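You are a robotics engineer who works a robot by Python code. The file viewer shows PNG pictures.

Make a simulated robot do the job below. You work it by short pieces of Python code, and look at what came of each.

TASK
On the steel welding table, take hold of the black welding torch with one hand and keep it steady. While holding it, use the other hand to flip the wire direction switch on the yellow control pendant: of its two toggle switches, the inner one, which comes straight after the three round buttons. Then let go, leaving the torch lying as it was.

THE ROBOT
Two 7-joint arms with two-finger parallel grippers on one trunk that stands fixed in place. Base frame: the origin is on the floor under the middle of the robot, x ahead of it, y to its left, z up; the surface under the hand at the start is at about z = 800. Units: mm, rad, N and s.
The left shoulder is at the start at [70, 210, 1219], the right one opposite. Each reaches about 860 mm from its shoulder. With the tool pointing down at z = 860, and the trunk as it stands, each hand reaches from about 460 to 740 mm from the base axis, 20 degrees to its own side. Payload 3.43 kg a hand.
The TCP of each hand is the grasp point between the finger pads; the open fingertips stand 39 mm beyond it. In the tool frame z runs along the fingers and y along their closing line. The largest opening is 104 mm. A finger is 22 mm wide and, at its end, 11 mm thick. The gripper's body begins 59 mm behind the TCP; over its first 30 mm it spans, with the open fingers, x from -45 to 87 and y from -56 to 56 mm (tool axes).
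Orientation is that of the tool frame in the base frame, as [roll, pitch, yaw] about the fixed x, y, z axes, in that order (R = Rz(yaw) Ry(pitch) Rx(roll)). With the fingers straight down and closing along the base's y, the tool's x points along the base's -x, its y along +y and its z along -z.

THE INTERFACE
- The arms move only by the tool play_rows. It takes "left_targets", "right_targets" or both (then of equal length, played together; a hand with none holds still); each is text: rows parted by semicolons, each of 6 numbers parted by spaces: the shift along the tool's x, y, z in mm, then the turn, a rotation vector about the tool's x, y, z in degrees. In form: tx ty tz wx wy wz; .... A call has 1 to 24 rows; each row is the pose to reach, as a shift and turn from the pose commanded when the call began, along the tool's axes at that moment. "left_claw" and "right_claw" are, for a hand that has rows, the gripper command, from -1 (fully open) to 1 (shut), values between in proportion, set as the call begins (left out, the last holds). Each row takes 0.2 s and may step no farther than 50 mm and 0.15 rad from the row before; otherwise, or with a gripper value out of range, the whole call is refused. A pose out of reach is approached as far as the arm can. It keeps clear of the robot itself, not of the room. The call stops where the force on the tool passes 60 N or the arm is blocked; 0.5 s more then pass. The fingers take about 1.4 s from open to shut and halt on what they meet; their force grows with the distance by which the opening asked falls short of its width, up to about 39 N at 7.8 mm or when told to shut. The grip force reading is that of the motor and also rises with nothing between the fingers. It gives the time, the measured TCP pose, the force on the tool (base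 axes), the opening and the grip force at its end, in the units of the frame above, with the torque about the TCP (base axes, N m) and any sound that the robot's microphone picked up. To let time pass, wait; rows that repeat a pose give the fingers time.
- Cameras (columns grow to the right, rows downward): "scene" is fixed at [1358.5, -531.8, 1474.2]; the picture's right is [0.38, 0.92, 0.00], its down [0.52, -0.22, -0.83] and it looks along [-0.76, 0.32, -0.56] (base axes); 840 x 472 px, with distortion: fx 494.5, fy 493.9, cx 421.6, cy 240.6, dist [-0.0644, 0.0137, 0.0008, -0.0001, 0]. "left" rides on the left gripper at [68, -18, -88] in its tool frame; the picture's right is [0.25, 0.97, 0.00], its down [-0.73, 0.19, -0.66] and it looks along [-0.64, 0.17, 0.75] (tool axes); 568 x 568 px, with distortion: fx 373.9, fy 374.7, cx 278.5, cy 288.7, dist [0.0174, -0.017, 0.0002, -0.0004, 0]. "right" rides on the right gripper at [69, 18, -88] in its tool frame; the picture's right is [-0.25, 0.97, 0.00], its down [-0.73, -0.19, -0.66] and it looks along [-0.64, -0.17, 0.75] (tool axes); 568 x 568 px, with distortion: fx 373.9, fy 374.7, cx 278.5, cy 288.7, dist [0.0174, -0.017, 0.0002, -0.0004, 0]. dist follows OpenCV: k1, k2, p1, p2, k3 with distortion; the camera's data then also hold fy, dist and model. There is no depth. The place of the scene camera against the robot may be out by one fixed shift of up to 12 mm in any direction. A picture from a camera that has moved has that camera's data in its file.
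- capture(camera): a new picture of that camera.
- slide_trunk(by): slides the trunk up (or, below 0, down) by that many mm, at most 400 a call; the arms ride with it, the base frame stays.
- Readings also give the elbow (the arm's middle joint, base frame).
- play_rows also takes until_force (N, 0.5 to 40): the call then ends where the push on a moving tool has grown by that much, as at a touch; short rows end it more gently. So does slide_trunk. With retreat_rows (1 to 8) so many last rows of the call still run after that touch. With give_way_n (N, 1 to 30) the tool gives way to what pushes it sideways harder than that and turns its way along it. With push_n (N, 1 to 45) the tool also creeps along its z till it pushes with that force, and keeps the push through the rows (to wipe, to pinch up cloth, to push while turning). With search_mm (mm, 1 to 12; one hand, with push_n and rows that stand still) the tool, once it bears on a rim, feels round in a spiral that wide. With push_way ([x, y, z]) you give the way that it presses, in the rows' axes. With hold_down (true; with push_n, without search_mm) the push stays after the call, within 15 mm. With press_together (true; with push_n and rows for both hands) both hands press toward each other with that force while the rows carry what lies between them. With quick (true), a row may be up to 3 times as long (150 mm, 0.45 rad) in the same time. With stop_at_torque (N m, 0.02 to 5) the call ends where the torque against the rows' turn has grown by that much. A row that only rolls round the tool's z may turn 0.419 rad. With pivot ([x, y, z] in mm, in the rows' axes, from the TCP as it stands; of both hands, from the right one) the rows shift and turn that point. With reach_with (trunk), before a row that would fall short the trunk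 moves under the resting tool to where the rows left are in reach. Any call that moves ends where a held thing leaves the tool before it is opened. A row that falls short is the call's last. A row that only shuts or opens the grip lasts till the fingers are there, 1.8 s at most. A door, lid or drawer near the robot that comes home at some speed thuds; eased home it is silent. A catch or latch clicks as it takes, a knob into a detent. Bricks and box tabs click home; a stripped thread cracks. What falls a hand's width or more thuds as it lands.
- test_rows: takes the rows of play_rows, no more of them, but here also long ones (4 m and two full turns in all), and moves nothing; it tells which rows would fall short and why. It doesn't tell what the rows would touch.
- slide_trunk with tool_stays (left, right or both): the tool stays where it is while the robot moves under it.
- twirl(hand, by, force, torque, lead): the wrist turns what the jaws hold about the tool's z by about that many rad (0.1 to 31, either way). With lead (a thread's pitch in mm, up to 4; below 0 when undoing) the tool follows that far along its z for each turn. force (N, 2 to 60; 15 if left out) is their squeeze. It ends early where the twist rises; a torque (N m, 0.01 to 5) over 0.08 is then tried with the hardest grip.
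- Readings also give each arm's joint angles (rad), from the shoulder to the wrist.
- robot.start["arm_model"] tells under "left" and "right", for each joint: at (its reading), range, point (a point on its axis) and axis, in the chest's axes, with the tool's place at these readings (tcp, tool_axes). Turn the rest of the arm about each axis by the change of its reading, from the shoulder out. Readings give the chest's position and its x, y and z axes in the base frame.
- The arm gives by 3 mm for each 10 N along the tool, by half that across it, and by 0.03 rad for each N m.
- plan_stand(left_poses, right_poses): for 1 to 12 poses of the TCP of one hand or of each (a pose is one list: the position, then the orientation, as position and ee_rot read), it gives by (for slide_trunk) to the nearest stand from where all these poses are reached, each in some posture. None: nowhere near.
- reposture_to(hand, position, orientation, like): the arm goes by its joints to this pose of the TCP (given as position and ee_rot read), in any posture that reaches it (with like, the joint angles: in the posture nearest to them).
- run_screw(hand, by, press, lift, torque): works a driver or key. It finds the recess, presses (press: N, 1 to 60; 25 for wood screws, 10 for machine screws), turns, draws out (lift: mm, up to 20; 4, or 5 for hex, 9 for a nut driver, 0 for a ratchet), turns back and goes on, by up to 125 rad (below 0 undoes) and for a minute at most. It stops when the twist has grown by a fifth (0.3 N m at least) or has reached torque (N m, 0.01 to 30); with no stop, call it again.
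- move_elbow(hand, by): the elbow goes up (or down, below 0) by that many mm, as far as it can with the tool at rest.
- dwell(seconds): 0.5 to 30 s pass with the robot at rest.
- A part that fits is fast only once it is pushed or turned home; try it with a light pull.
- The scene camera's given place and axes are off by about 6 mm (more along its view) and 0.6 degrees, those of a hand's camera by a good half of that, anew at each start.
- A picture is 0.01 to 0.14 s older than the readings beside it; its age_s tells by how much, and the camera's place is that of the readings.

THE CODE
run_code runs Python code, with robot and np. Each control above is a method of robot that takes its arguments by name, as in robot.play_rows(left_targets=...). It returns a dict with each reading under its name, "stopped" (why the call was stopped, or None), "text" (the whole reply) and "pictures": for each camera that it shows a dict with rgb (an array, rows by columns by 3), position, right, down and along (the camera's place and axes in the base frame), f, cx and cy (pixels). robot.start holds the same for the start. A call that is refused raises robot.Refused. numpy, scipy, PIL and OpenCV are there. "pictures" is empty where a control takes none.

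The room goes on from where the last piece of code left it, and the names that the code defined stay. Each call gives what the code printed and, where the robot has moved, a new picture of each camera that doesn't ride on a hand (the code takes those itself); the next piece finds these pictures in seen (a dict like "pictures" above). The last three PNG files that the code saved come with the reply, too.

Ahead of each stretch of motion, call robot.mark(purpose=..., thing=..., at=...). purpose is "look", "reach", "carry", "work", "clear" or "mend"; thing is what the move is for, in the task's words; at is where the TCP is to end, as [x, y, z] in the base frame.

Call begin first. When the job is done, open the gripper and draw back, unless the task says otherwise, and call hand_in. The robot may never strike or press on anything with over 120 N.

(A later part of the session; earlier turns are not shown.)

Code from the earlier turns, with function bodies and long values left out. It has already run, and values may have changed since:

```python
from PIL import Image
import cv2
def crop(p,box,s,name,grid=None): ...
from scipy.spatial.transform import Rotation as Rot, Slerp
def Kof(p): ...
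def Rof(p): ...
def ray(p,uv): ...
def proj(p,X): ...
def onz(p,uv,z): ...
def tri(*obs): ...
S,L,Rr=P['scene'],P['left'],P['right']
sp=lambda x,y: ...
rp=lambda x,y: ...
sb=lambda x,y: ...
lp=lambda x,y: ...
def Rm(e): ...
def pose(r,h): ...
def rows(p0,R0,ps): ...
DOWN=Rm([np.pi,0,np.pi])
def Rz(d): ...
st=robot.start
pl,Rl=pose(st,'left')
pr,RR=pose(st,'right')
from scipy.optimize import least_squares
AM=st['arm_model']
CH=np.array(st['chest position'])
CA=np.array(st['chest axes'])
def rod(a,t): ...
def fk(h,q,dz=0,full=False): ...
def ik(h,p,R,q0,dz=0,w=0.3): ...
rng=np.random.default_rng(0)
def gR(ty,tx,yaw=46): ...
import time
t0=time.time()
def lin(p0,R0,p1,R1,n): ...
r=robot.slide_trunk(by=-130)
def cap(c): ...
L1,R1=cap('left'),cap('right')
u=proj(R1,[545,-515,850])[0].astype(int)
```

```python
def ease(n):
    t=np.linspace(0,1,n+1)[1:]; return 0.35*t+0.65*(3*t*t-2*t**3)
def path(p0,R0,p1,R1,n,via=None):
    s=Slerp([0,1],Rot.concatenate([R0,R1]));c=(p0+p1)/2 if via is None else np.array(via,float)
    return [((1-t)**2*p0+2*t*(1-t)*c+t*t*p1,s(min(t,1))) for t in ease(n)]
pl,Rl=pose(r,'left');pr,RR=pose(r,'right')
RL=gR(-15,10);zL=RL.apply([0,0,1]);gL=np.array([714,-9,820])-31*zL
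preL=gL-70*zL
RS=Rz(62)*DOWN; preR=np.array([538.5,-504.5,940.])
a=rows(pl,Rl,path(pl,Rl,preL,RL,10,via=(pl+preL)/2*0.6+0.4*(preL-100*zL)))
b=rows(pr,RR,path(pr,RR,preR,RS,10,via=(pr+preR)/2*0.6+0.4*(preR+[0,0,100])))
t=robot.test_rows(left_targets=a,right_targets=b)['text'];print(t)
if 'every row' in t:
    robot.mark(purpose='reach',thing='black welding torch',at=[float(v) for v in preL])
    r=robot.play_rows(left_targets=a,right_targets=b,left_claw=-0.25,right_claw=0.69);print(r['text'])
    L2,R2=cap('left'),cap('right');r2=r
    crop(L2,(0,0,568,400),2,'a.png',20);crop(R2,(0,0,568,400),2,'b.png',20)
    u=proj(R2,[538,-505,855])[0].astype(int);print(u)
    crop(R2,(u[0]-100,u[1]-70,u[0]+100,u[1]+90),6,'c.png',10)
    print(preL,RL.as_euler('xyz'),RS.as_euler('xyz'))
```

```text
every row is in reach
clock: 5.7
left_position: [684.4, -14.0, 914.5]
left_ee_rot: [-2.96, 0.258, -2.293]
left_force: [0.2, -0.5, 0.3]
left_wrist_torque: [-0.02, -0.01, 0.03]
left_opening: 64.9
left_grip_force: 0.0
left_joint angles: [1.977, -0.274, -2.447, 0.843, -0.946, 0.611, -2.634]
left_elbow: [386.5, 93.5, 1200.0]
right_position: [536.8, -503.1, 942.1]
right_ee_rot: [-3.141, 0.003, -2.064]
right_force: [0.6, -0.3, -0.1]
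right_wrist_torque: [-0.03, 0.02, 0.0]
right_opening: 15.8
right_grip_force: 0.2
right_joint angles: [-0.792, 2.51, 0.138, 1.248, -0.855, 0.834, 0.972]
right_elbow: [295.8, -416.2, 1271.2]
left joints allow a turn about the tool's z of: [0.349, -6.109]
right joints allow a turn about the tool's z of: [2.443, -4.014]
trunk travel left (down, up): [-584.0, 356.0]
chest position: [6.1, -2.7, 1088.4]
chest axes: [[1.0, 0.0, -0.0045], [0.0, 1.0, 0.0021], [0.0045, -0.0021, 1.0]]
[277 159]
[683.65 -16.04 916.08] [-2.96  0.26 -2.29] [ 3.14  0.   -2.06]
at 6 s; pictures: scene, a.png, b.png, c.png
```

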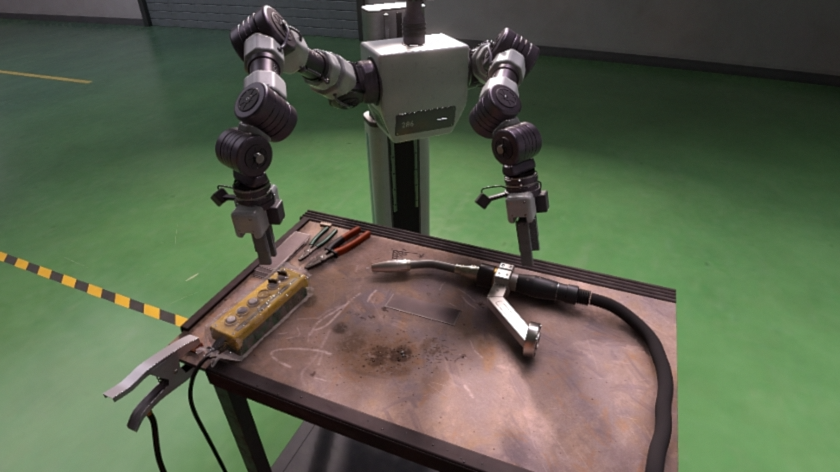

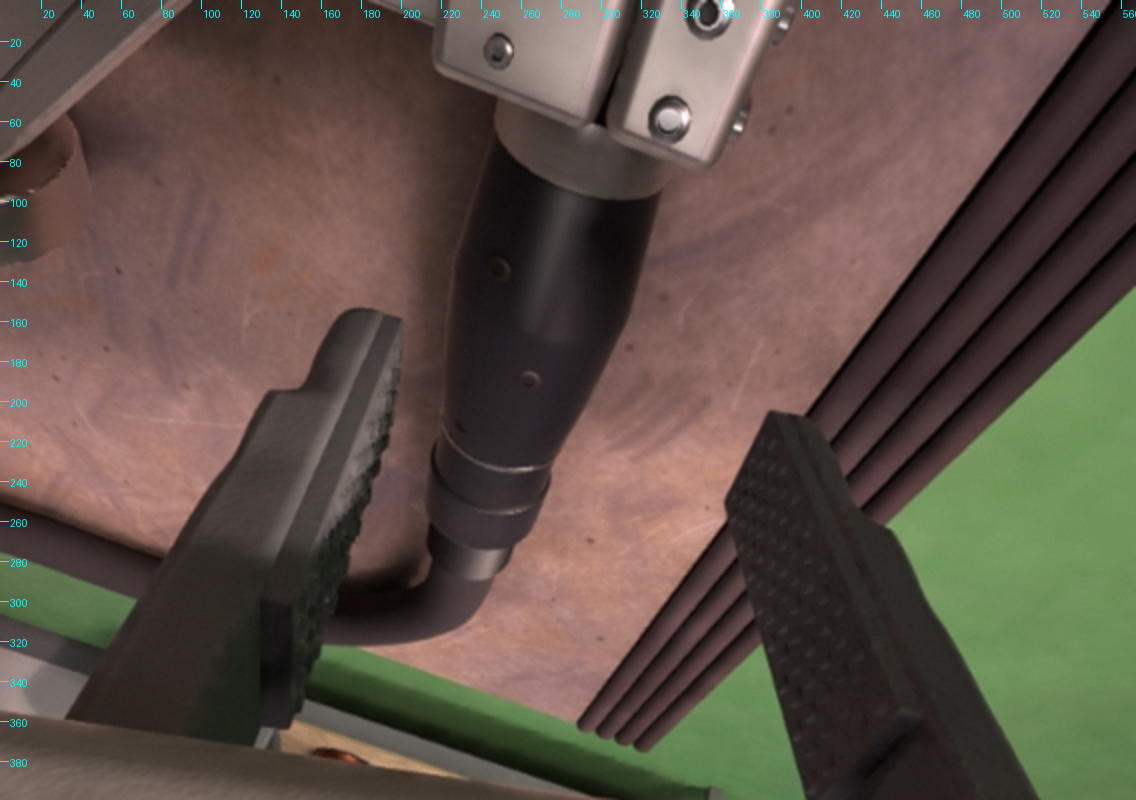

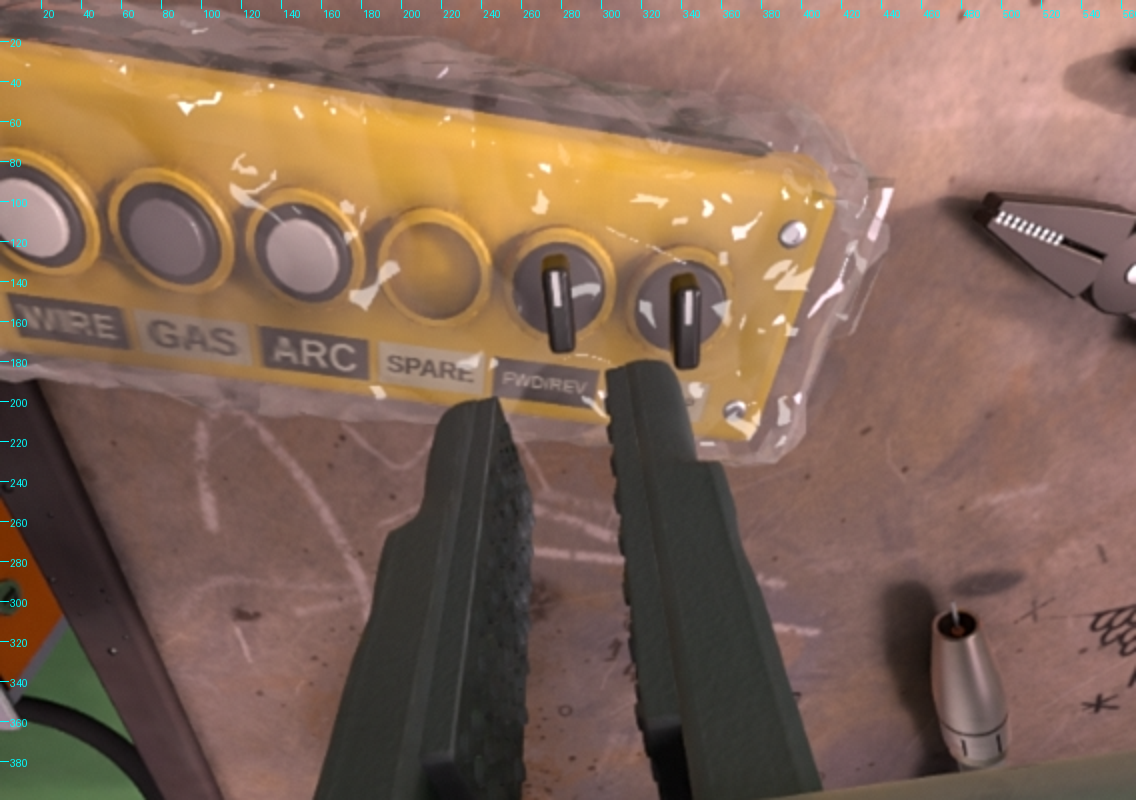

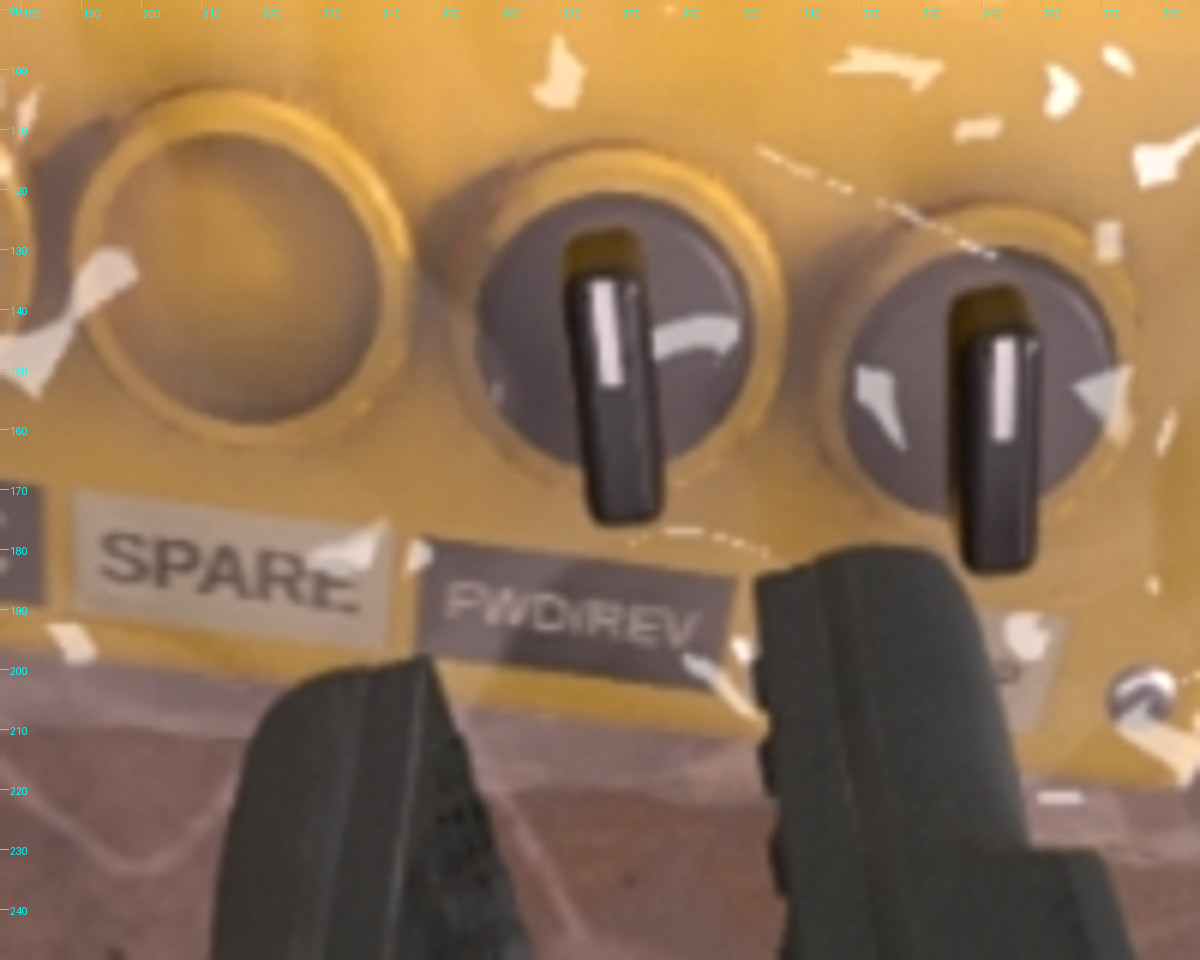

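```python
crop(R1,(255,225,395,365),8,'a.png',10)
crop(L1,(150,220,320,370),7,'b.png',10)
crop(L2,(170,0,410,280),4,'c.png',10)
for h,p,o in(('left',L2,64.9),('right',R2,15.8)):
    pp,R=pose(r2,h)
    for sx in(11,-11):
        for sy in(-1,1): print(h,sx,sy,proj(p,pp+R.apply([sx,sy*o/2,39])),proj(p,pp+R.apply([sx,sy*52,39])))
```

```text
left 11 -1 [[192.2  161.48]] [[133.88 147.07]]
left 11 1 [[366.13 204.21]] [[413.56 215.76]]
left -11 -1 [[186.27 215.88]] [[133.61 204.19]]
left -11 1 [[344.8  250.96]] [[388.42 260.57]]
right 11 -1 [[254.7  190.47]] [[144.97 216.99]]
right 11 1 [[296.8  180.23]] [[423.67 149.21]]
right -11 -1 [[270.57 239.5 ]] [[169.93 261.48]]
right -11 1 [[308.96 231.09]] [[423.84 205.83]]
at 6 s; pictures: a.png, b.png, c.png
```

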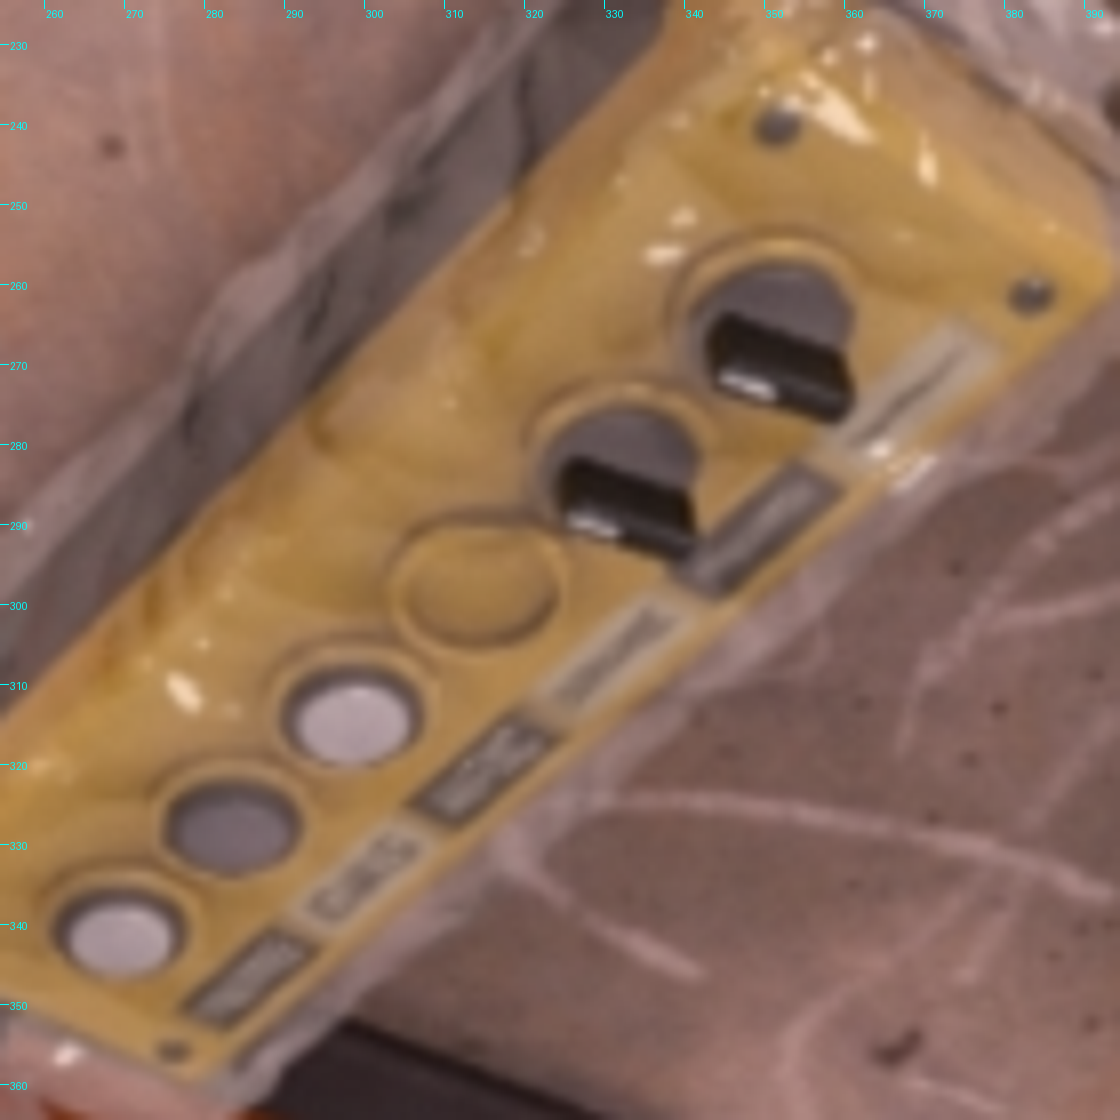

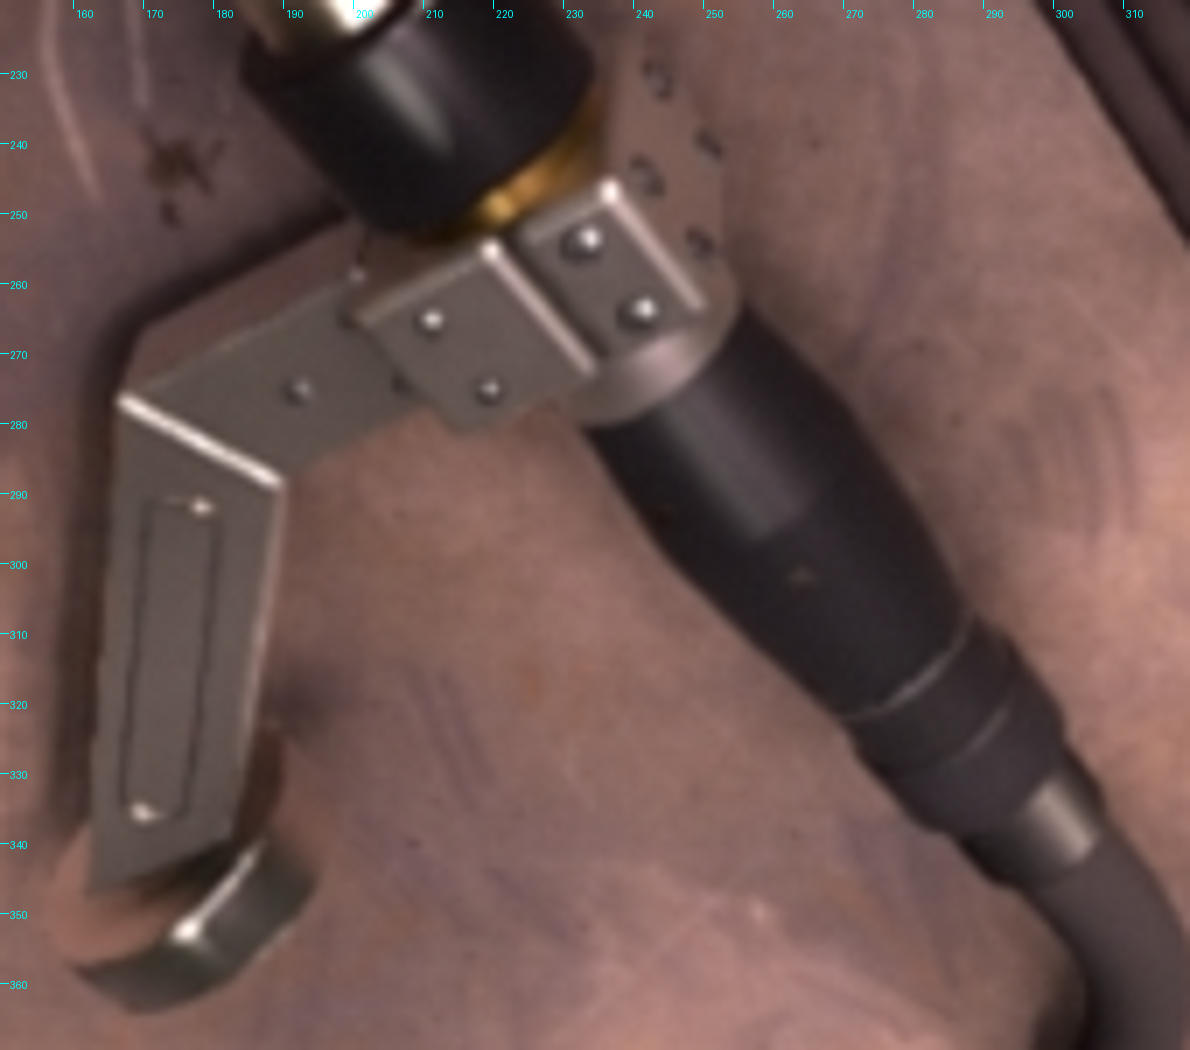

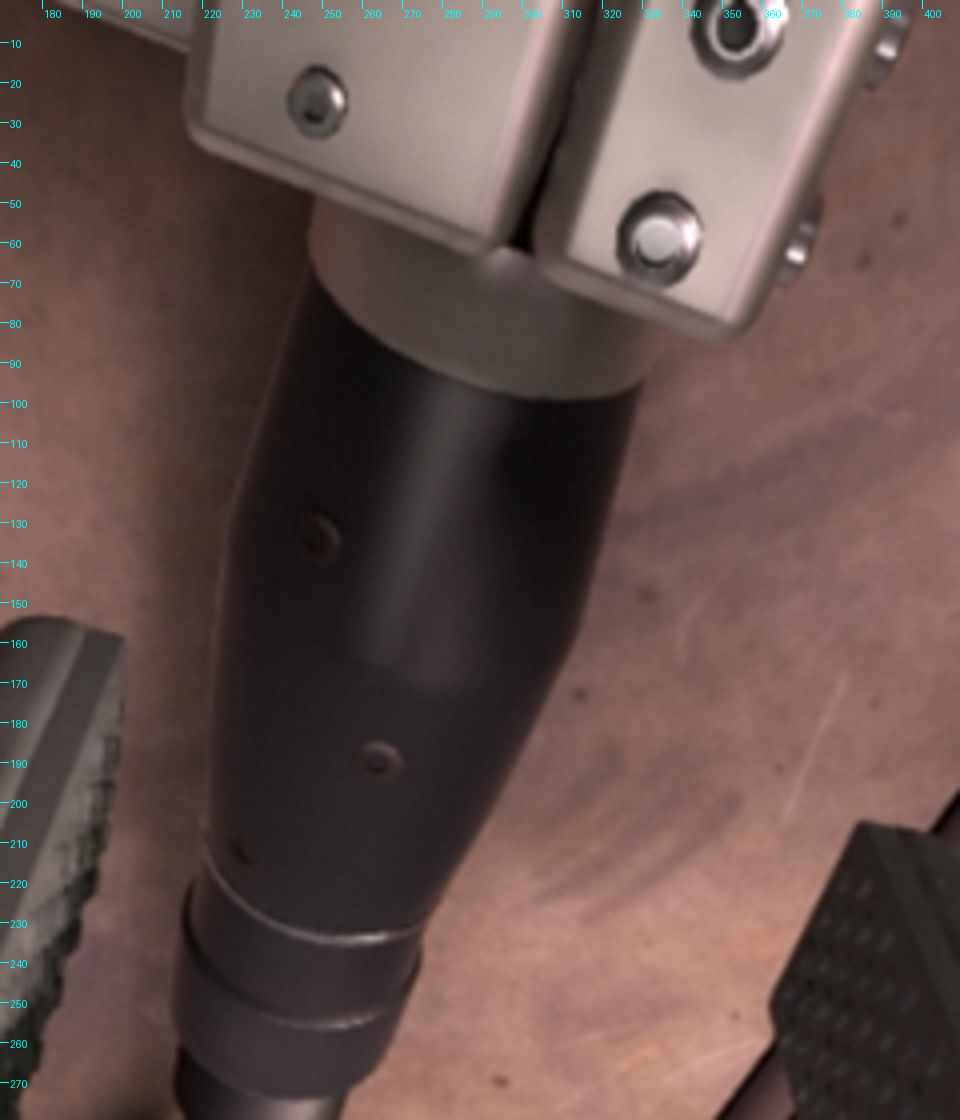

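```python
def gam(p,g=0.55):
    q=dict(p);q['rgb']=(255*(p['rgb']/255.)**g).astype(np.uint8);return q
S2=seen['scene']
crop(gam(R2),(170,160,430,440),4,'a.png',10)
crop(gam(L2),(100,130,500,430),3,'b.png',20)
crop(gam(S2),(215,180,325,300),9,'c.png',10)
```

```text
at 6 s; pictures: a.png, b.png, c.png
```

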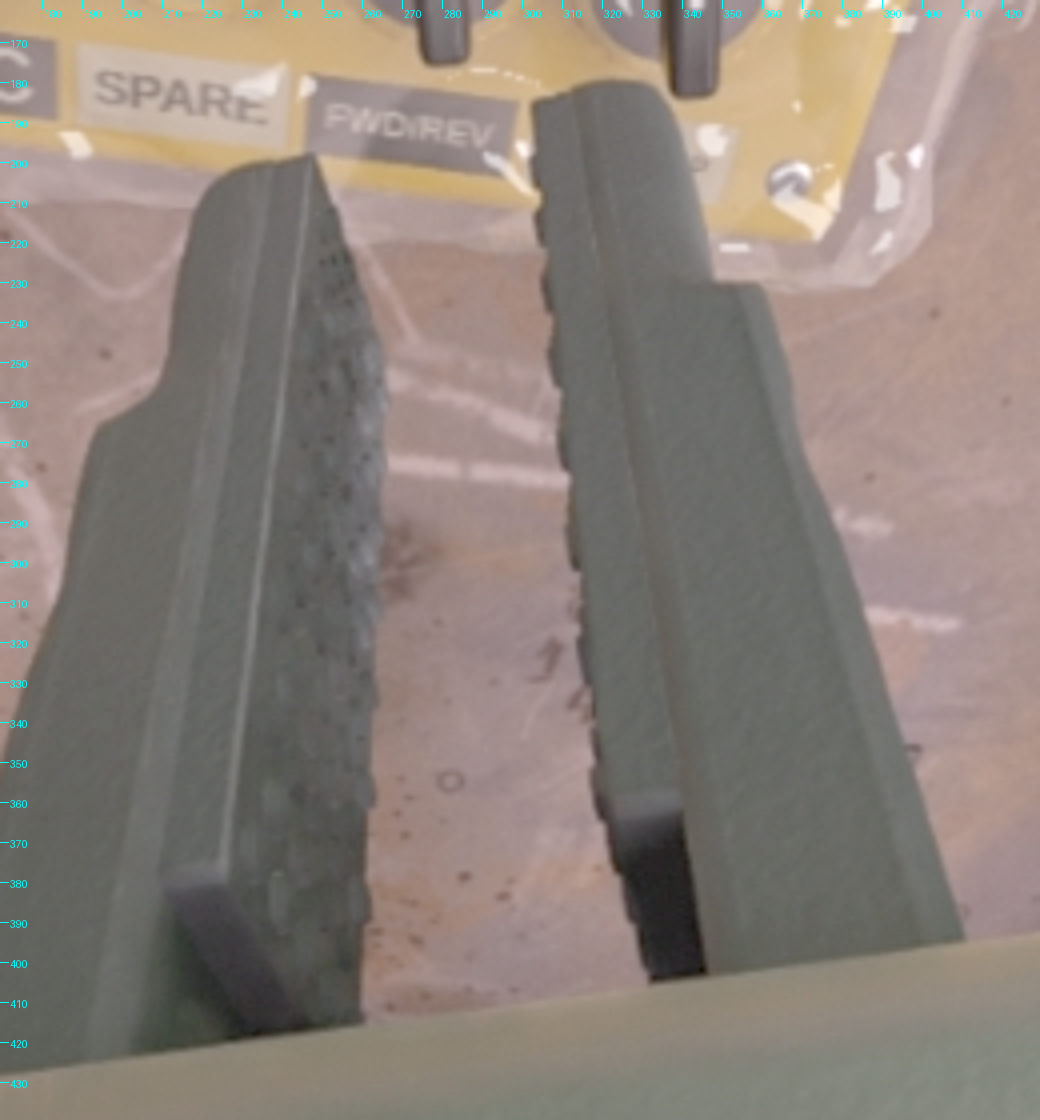

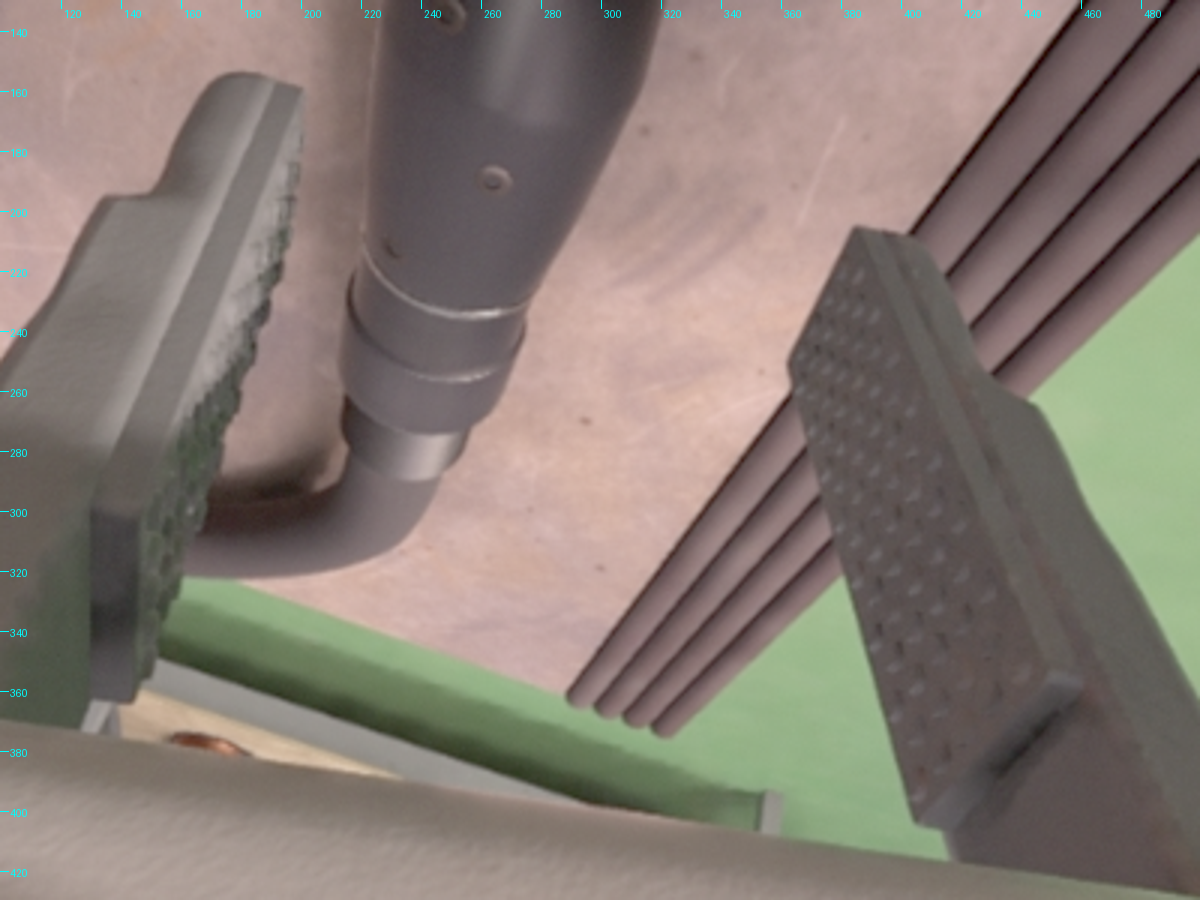

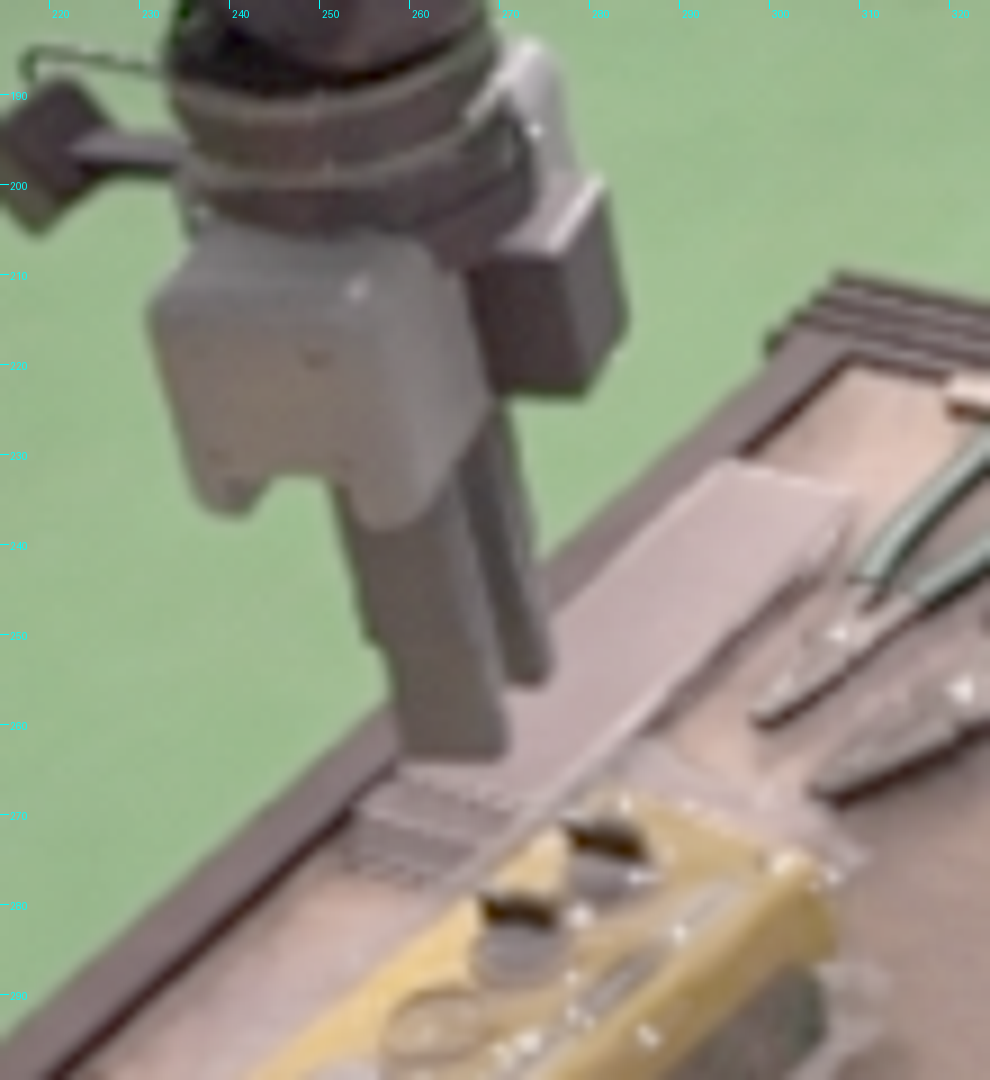

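```python
def two(p,b1,b2,s,name):
    crop(p,b1,s,'/tmp/t1.png',10);crop(p,b2,s,'/tmp/t2.png',10)
    Image.fromarray(np.hstack([np.array(Image.open('/tmp/t1.png')),np.array(Image.open('/tmp/t2.png'))])).save(name)
two(gam(R1,.7),(30,190,180,420),(418,115,568,345),4,'a.png')
two(gam(L1,.7),(20,115,170,345),(385,190,535,420),4,'b.png')
Image.open('a.png').save('a2.png');Image.open('b.png').save('b2.png')
crop(gam(S,.7),(160,0,280,125),8,'c.png',10)
```

```text
at 6 s; pictures: a2.png, b2.png, c.png
```

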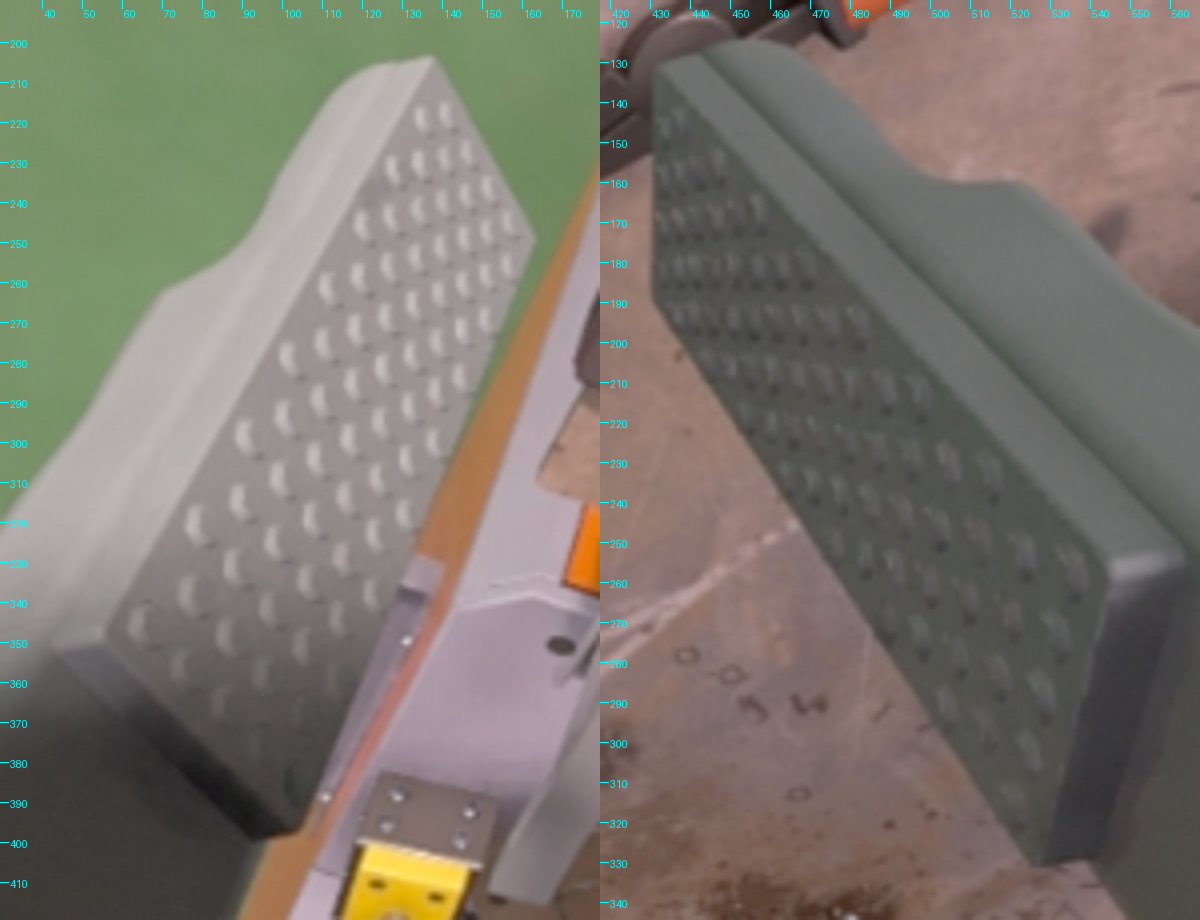

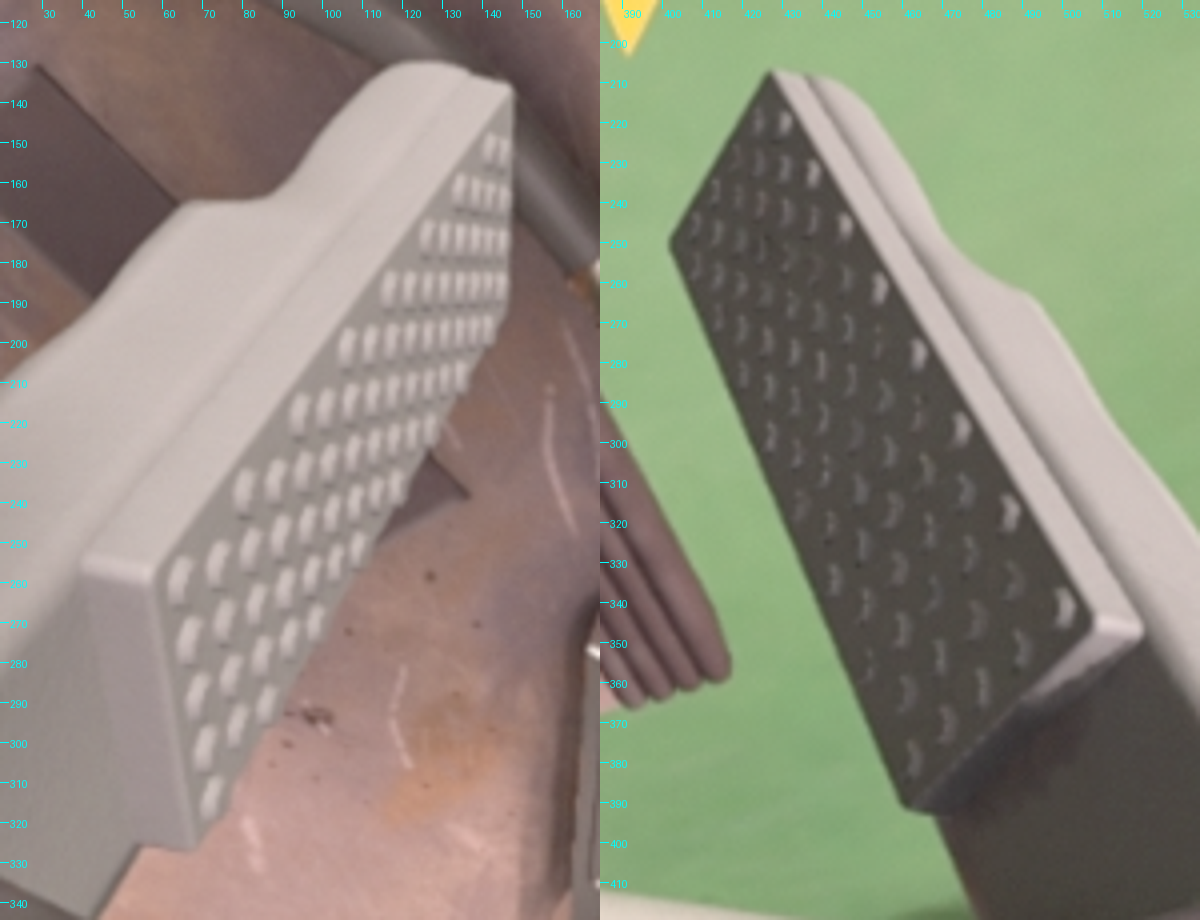

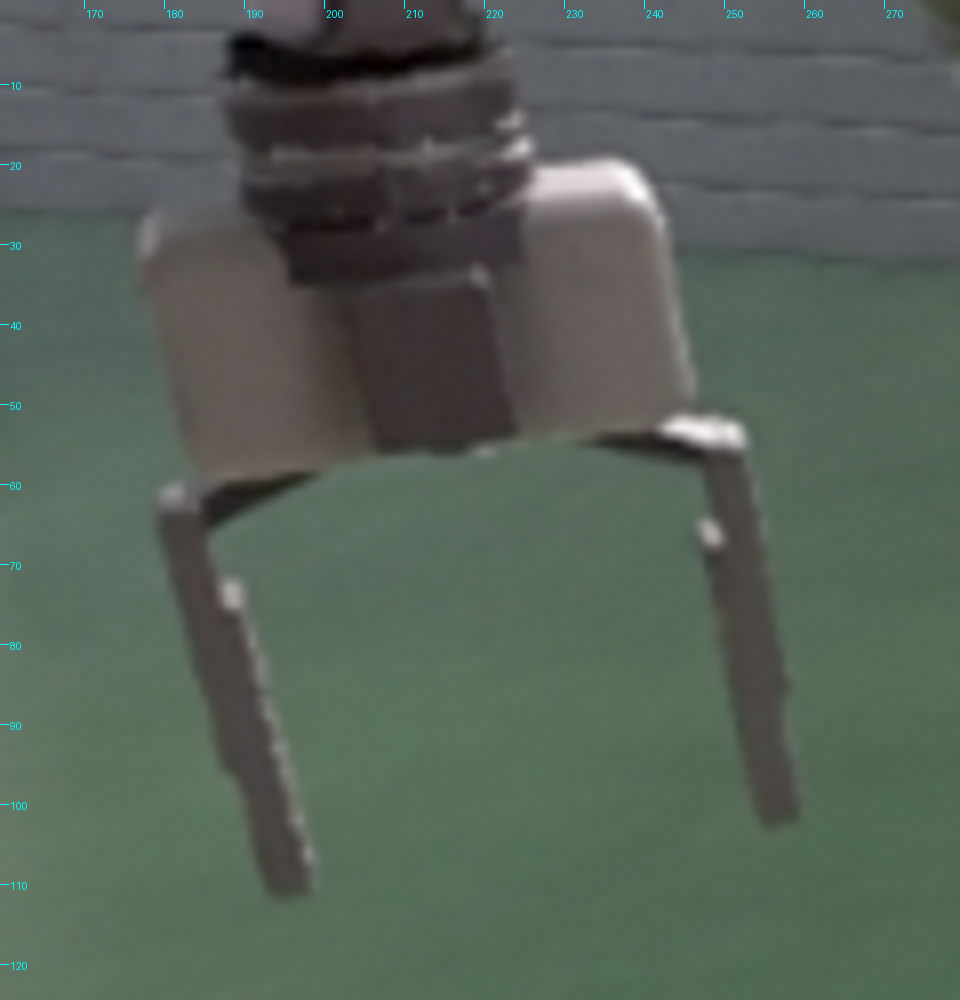

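```python
def C(o,s): return lambda x,y:(o[0]+x/s-.5,o[1]+y/s-.5)
pad=[] # cam, opening, sx, sy, tip?, uv
def addpad(p,h,o,f,sy,pts,off=0):
    for (sx,tip),uv in zip([(1,1),(-1,1),(1,0),(-1,0)],pts):
        if uv: pad.append((h,o,sx,sy,tip,f(uv[0]-off,uv[1])))
addpad(0,'right',104.2,C((30,190),4),-1,[(435,56),(537,239),(104,642),(300,833)])
addpad(0,'right',104.2,C((418,115),4),1,[(656,66),(652,298),(1113,568),(1040,868)],600)
addpad(0,'left',103.7,C((20,115),4),-1,[(514,87),(508,310),(152,578),(196,850)])
addpad(0,'left',103.7,C((385,190),4),1,[(771,70),(668,243),(1097,626),(903,808)],600)
addpad(0,'right',15.8,C((170,160),4),-1,[(314,153),(384,355),(225,873),None])
addpad(0,'right',15.8,C((170,160),4),1,[(532,100),None,(608,805),None])
addpad(0,'left',64.9,C((100,130),3),-1,[(303,88),None,(138,512),(137,702)])
addpad(0,'left',64.9,C((100,130),3),1,[(855,226),(788,363),(1052,678),(917,824)])
r1=C((255,225),8);h2=C((0,0),2);c2=C((177,89),6);l1=C((150,220),7);l2=C((170,0),4);rz=C((300,180),16);sz=C((255,255),20)
V={'S':(S,'scene'),'R0':(Rr,'right'),'R1':(R1,'right'),'R2':(R2,'right'),'L0':(L,'left'),'L1':(L1,'left'),'L2':(L2,'left')}
OB={'b1':dict(S=sp(366,535),R0=rp(247,808),R1=r1(121,938)),
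'b2':dict(S=sp(436,479),R0=rp(315,732),R1=r1(232,833),R2=h2(168,232)),
'b3':dict(S=sp(499,423),R0=rp(389,651),R1=r1(353,722),R2=h2(302,256)),
'scr2':dict(S=sp(380,622),R0=rp(280,896),R1=r1(174,1051)),
'scr3':dict(R0=rp(638,246),R1=r1(777,127),R2=h2(793,233)),
'scr4':dict(R0=rp(792,362),R1=r1(1031,296),R2=c2(1143,698)),
'mk_in':dict(S=sz(292,470),R0=rz(298,698),R1=r1(594,526),R2=c2(606,332)),
'mk_out':dict(S=sz(480,310),R0=rz(533,438),R1=r1(748,386),R2=c2(1005,388)),
'disc_in':dict(R1=r1(622,463),R2=c2(613,332)),
'spot':dict(R0=rp(742,945),R1=r1(897,1048),R2=h2(245,614)),
'spot2':dict(R1=r1(998,709),R2=C((170,160),4)(105,353)),
's3':dict(S=sb(587,179),L0=lp(406,539),L1=l1(489,390),L2=l2(317,102)),
's4':dict(L0=lp(495,490),L1=l1(641,311),L2=l2(659,238)),
's5':dict(L0=lp(463,443),L1=l1(585,240),L2=l2(737,30)),
'hs':dict(L0=lp(588,665),L1=l1(800,575),L2=l2(379,760)),
'elbow':dict(S=sb(511,266),L0=lp(190,555),L1=l1(122,401)),
'elbow2':dict(S=sb(574,266),L0=lp(280,608),L1=l1(281,483)),
'star':dict(S=sb(483,296),L0=lp(220,422),L1=l1(176,163)),
'ast':dict(S=sb(245,102),L0=(170.5,25.5),L1=h2(277,95),R2=h2(1100,704)),
'ws':dict(L0=lp(852,768),L2=h2(616,540)) ,
}
OB.pop('ws')
def adj(p,e):
    q=dict(p);R=Rof(p);q['position']=np.array(p['position'])+R.T@e[:3]
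    q['right'],q['down'],q['along']=Rot.from_rotvec(np.radians(e[3:])).as_matrix()@R;return q
names=list(OB);X0=np.array([tri(*[(V[k][0],uv) for k,uv in OB[n].items()])[0] for n in names])
CI={'scene':0,'left':1,'right':2}
def res(x,show=False):
    E=x[:18].reshape(3,6);wx,dl,Lp,z104,z65,z16=x[18:24];X=x[24:].reshape(-1,3);o=[]
    cams={k:adj(p,E[CI[c]]) for k,(p,c) in V.items()}
    for h,op,sx,sy,tip,uv in pad:
        z=(z104 if op>100 else z65 if op>60 else z16)-(0 if tip else Lp)
        pp,R=pose(r2,h);e=proj(cams['L2' if h=='left' else 'R2'],pp+R.apply([sx*wx,sy*(op/2+dl),z]))[0]-uv;o+=list(e/1.0)
        if show:print(h,op,sx,sy,tip,e)
    for n,Xi in zip(names,X):
        es=[proj(cams[k],Xi)[0]-uv for k,uv in OB[n].items()]
        for e in es:o+=list(e/.6)
        if show:print(n,Xi,*es)
    for rr,t,uv in [(st,[-11,-57,z104],C((160,0),8)(288,897)),(st,[-11,57,z104],C((160,0),8)(780,826)),(r2,[0,-17,z16-1],C((215,180),9)(453,760))]:
        pp,R=pose(rr,'right');e=proj(cams['S'],pp+R.apply(t))[0]-uv;o+=list(e/.8)
        if show:print('tip',e)
    o+=list(E[0]/[8,8,10,.6,.6,.6])+list(E[1]/[3,3,4,.4,.4,.4])+list(E[2]/[3,3,4,.4,.4,.4])+[(z104-39)/.5,(wx-11)/.5]
    return np.array(o)
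sol=least_squares(res,np.r_[np.zeros(18),11,1,55,39,32,22,X0.ravel()],loss='soft_l1')
res(sol.x,True);E=sol.x[:18].reshape(3,6);print(E,sol.x[18:24]);XP=dict(zip(names,sol.x[24:].reshape(-1,3)))
```

```text
right 104.2 1 -1 1 [0.83 0.82]
right 104.2 -1 -1 1 [0.33 0.01]
right 104.2 1 -1 0 [-0.83 -1.72]
right 104.2 -1 -1 0 [-0.84 -0.16]
right 104.2 1 1 1 [0.72 0.51]
right 104.2 -1 1 1 [1.07 0.4 ]
right 104.2 1 1 0 [0.15 0.55]
right 104.2 -1 1 0 [-0.53 -0.31]
left 103.7 1 -1 1 [-0.19  0.3 ]
left 103.7 -1 -1 1 [-0.27 -0.38]
left 103.7 1 -1 0 [ 0.14 -0.11]
left 103.7 -1 -1 0 [0.   0.67]
left 103.7 1 1 1 [-0.99 -0.2 ]
left 103.7 -1 1 1 [-0.32 -0.46]
left 103.7 1 1 0 [ 0.09 -0.74]
left 103.7 -1 1 0 [0.99 0.35]
right 15.8 1 -1 1 [ 0.55 -0.01]
right 15.8 -1 -1 1 [0.64 1.42]
right 15.8 1 -1 0 [-1.13 -1.27]
right 15.8 1 1 1 [0.6 0.2]
right 15.8 1 1 0 [0.18 0.37]
left 64.9 1 -1 1 [0.85 0.17]
left 64.9 1 -1 0 [1.17 0.18]
left 64.9 -1 -1 0 [-1.13  0.8 ]
left 64.9 1 1 1 [-0.18 -0.39]
left 64.9 -1 1 1 [-0.55 -0.47]
left 64.9 1 1 0 [-0.9  -0.38]
left 64.9 -1 1 0 [0.57 0.18]
b1 [ 608.16 -594.9   859.74] [ 0.12 -0.04] [-0.65  0.16] [ 0.31 -0.1 ]
b2 [ 589.5  -572.72  859.38] [-0.37 -0.22] [-0.5  -0.28] [ 0.46 -0.65] [-0.15  0.19]
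b3 [ 572.04 -550.31  859.95] [-0.06 -0.01] [-0.3   0.39] [ 0.82 -0.15] [-0.01 -0.09]
scr2 [ 642.28 -595.61  854.44] [ 0.06 -0.04] [-0.61  0.2 ] [ 0.36 -0.15]
scr3 [ 490.37 -479.68  855.53] [-0.81  0.34] [ 0.6  -0.21] [ 0.01 -0.02]
scr4 [ 524.19 -451.89  855.42] [-0.59  0.11] [ 0.59 -0.04] [-0.01 -0.05]
mk_in [ 532.77 -510.78  872.66] [-0.22 -0.34] [-0.58 -0.1 ] [ 0.74 -0.29] [-0.14  0.06]
mk_out [ 514.64 -488.93  873.04] [-0.19 -0.42] [-0.55  0.02] [ 0.58 -0.33] [-0.13  0.04]
disc_in [ 535.87 -506.68  858.44] [0.2  0.07] [-0.02 -0.08]
spot [ 739.44 -481.3   801.58] [-0.35  0.26] [0.49 0.15] [ 0.07 -0.2 ]
spot2 [ 647.53 -476.72  801.04] [-15.85  -0.76] [0.03 0.61]
s3 [690.99 -62.55 849.7 ] [0.28 0.05] [ 0.2  -0.28] [-0.8   0.08] [0.04 0.05]
s4 [669.37 -40.81 848.11] [ 0.47 -0.67] [-0.58  0.07] [-0.04  0.07]
s5 [658.34 -51.75 847.26] [ 0.77 -0.31] [-0.25  0.24] [-0.03 -0.03]
hs [723.07  -0.98 846.71] [0.4  0.48] [-0.2   0.79] [ 0.2  -0.26]
elbow [ 720.71 -123.    836.43] [0.19 0.03] [ 0.25 -0.24] [-0.29  0.12]
elbow2 [732.96 -94.6  836.05] [ 0.1  -0.01] [0.45 0.03] [-0.42 -0.07]
star [ 697.14 -123.28  797.55] [0.15 0.04] [ 0.17 -0.35] [-0.2   0.21]
ast [ 493.91 -170.35  798.4 ] [-0.56  0.37] [0.99 0.35] [-0.35 -0.14] [0.11 0.04]
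tip [0.41 0.94]
tip [-0.58  0.29]
tip [ 0.77 -0.01]
[[ 1.11 -9.52  4.99  0.26 -0.27 -1.06]
 [-5.31  3.44 -2.35  0.44 -0.11  0.06]
 [ 0.31  4.86  3.8  -0.12  0.11  0.13]] [10.56  1.17 69.82 39.04 31.97 23.08]
at 6 s; pictures: none, as the robot has not moved
```

```python
OB.pop('spot2');names=list(OB)
sol=least_squares(res,np.r_[sol.x[:24],np.array([XP[n] for n in names]).ravel()],loss='soft_l1')
E=sol.x[:18].reshape(3,6);XP=dict(zip(names,sol.x[24:].reshape(-1,3)));print(E,XP['mk_in'],XP['hs'],XP['disc_in'])
A={k:adj(p,E[CI[c]]) for k,(p,c) in V.items()}
def ring(obs):
    rs=[ray(A[k],uv) for k,uv in obs];ax=np.array([np.cos(.8),np.sin(.8),0])
    def f(x):
        o_=[]
        for o,d in rs:
            n=np.cross(d,ax);n/=np.linalg.norm(n);s=n@(o-x[:3]);q=x[:3]+np.sign(s)*n*x[3]
            o_+=[abs(s)-x[3],0.2*np.cross(n,d)@(q-o)]
        return o_
    s=least_squares(f,np.r_[tri(*[(A[k],uv) for k,uv in obs])[0],20]);return s.x,s.fun
print(*ring([('L2',l2(230,520)),('L2',l2(577,640)),('L1',l1(662,550)),('L1',l1(846,400)),('L0',lp(510,660)),('L0',lp(620,577)),('S',sb(712,186)),('S',sb(697,266))]))
print(*ring([('L2',l2(312,280)),('L2',l2(643,380)),('L1',l1(580,428)),('L1',l1(745,303)),('L0',lp(461,577)),('L0',lp(553,503)),('S',sb(634,178)),('S',sb(622,245))]))
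print(*ring([('L2',l2(202,850)),('L2',l2(432,918)),('L1',l1(840,715)),('L1',l1(972,612)),('L0',lp(611,765)),('L0',lp(690,702)),('S',sb(795,215)),('S',sb(783,277))]))
zt=XP['mk_in'][2]
for n,uv in [('m0',(601,280)),('m1',(611,385)),('TL',(570,277)),('TR',(643,272)),('BL',(590,524)),('BR',(664,520))]: print(n,onz(A['R2'],c2(*uv),zt))
for z in(858,860,862):
    print(z,[onz(A['R2'],c2(*uv),z) for uv in[(613,193),(476,335),(750,328),(604,229)]])
d=XP['b1']-XP['b3'];print(np.degrees(np.arctan2(d[1],d[0])));d=XP['scr2']-XP['scr4'];print(np.degrees(np.arctan2(d[1],d[0])))
def ortho(p,c,z,half,s,name,yaw=0):
    g=(np.arange(2*half*s)+.5)/s-half;U,W=np.meshgrid(g,-g)
    X=Rz(yaw).apply(np.c_[U.ravel(),W.ravel(),0*U.ravel()])+[c[0],c[1],z]
    uv=proj(p,X).reshape(len(g),len(g),2).astype(np.float32)
    im=cv2.remap(p['rgb'],uv[...,0],uv[...,1],cv2.INTER_CUBIC)
    for k in range(-half//10*10,half,10):
        i=int((k+half)*s)
        if 0<=i<len(g): im[i,::4]=(0,255,255);im[::4,i]=(0,255,255)
    Image.fromarray(im).save(name)
ortho(A['R2'],[535.5,-506],zt,40,12,'a.png',62);ortho(A['R2'],[535.5,-506],860,40,12,'b.png',62)
```

```text
[[ 1.14 -9.33  5.11  0.24 -0.27 -1.05]
 [-5.3   3.45 -2.35  0.43 -0.11  0.05]
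 [ 0.27  4.86  3.8  -0.12  0.09  0.12]] [ 532.75 -510.76  872.69] [723.06  -0.98 846.72] [ 535.84 -506.65  858.47]
[720.75 -10.42 824.2   21.71] [ 0.52  0.5   1.28  0.33 -0.15  0.33  0.49  0.15  0.34 -0.21 -0.93 -0.24
 -0.9  -0.26 -0.64 -0.43]
[697.55 -34.43 823.18  18.11] [-0.43 -0.19  1.29  0.09  0.16 -0.27  0.47 -0.66  0.51 -0.59 -1.17 -0.42
 -0.79  1.02 -0.04  0.81]
[756.88  25.63 824.22  16.87] [ 1.31 -0.39  1.89 -0.42 -0.17 -0.56 -0.64 -0.88 -0.51 -0.5  -0.22 -0.31
 -1.27  1.24 -0.37  1.15]
m0 [ 530.53 -513.55  872.69]
m1 [ 534.92 -507.78  872.69]
TL [ 531.95 -515.13  872.69]
TR [ 528.05 -511.99  872.69]
BL [ 543.04 -501.29  872.69]
BR [ 538.82 -497.82  872.69]
858 [array([ 529.14, -513.86,  858.  ]), array([ 543.77, -513.4 ,  858.  ]), array([ 528.09, -499.66,  858.  ]), array([ 531.34, -512.46,  858.  ])]
860 [array([ 528.73, -514.31,  860.  ]), array([ 543.18, -513.85,  860.  ]), array([ 527.69, -500.27,  860.  ]), array([ 530.9 , -512.93,  860.  ])]
862 [array([ 528.31, -514.76,  862.  ]), array([ 542.6, -514.3,  862. ]), array([ 527.29, -500.89,  862.  ]), array([ 530.46, -513.39,  862.  ])]
-50.91136631271587
-50.56487697685785
at 6 s; pictures: a.png, b.png
```

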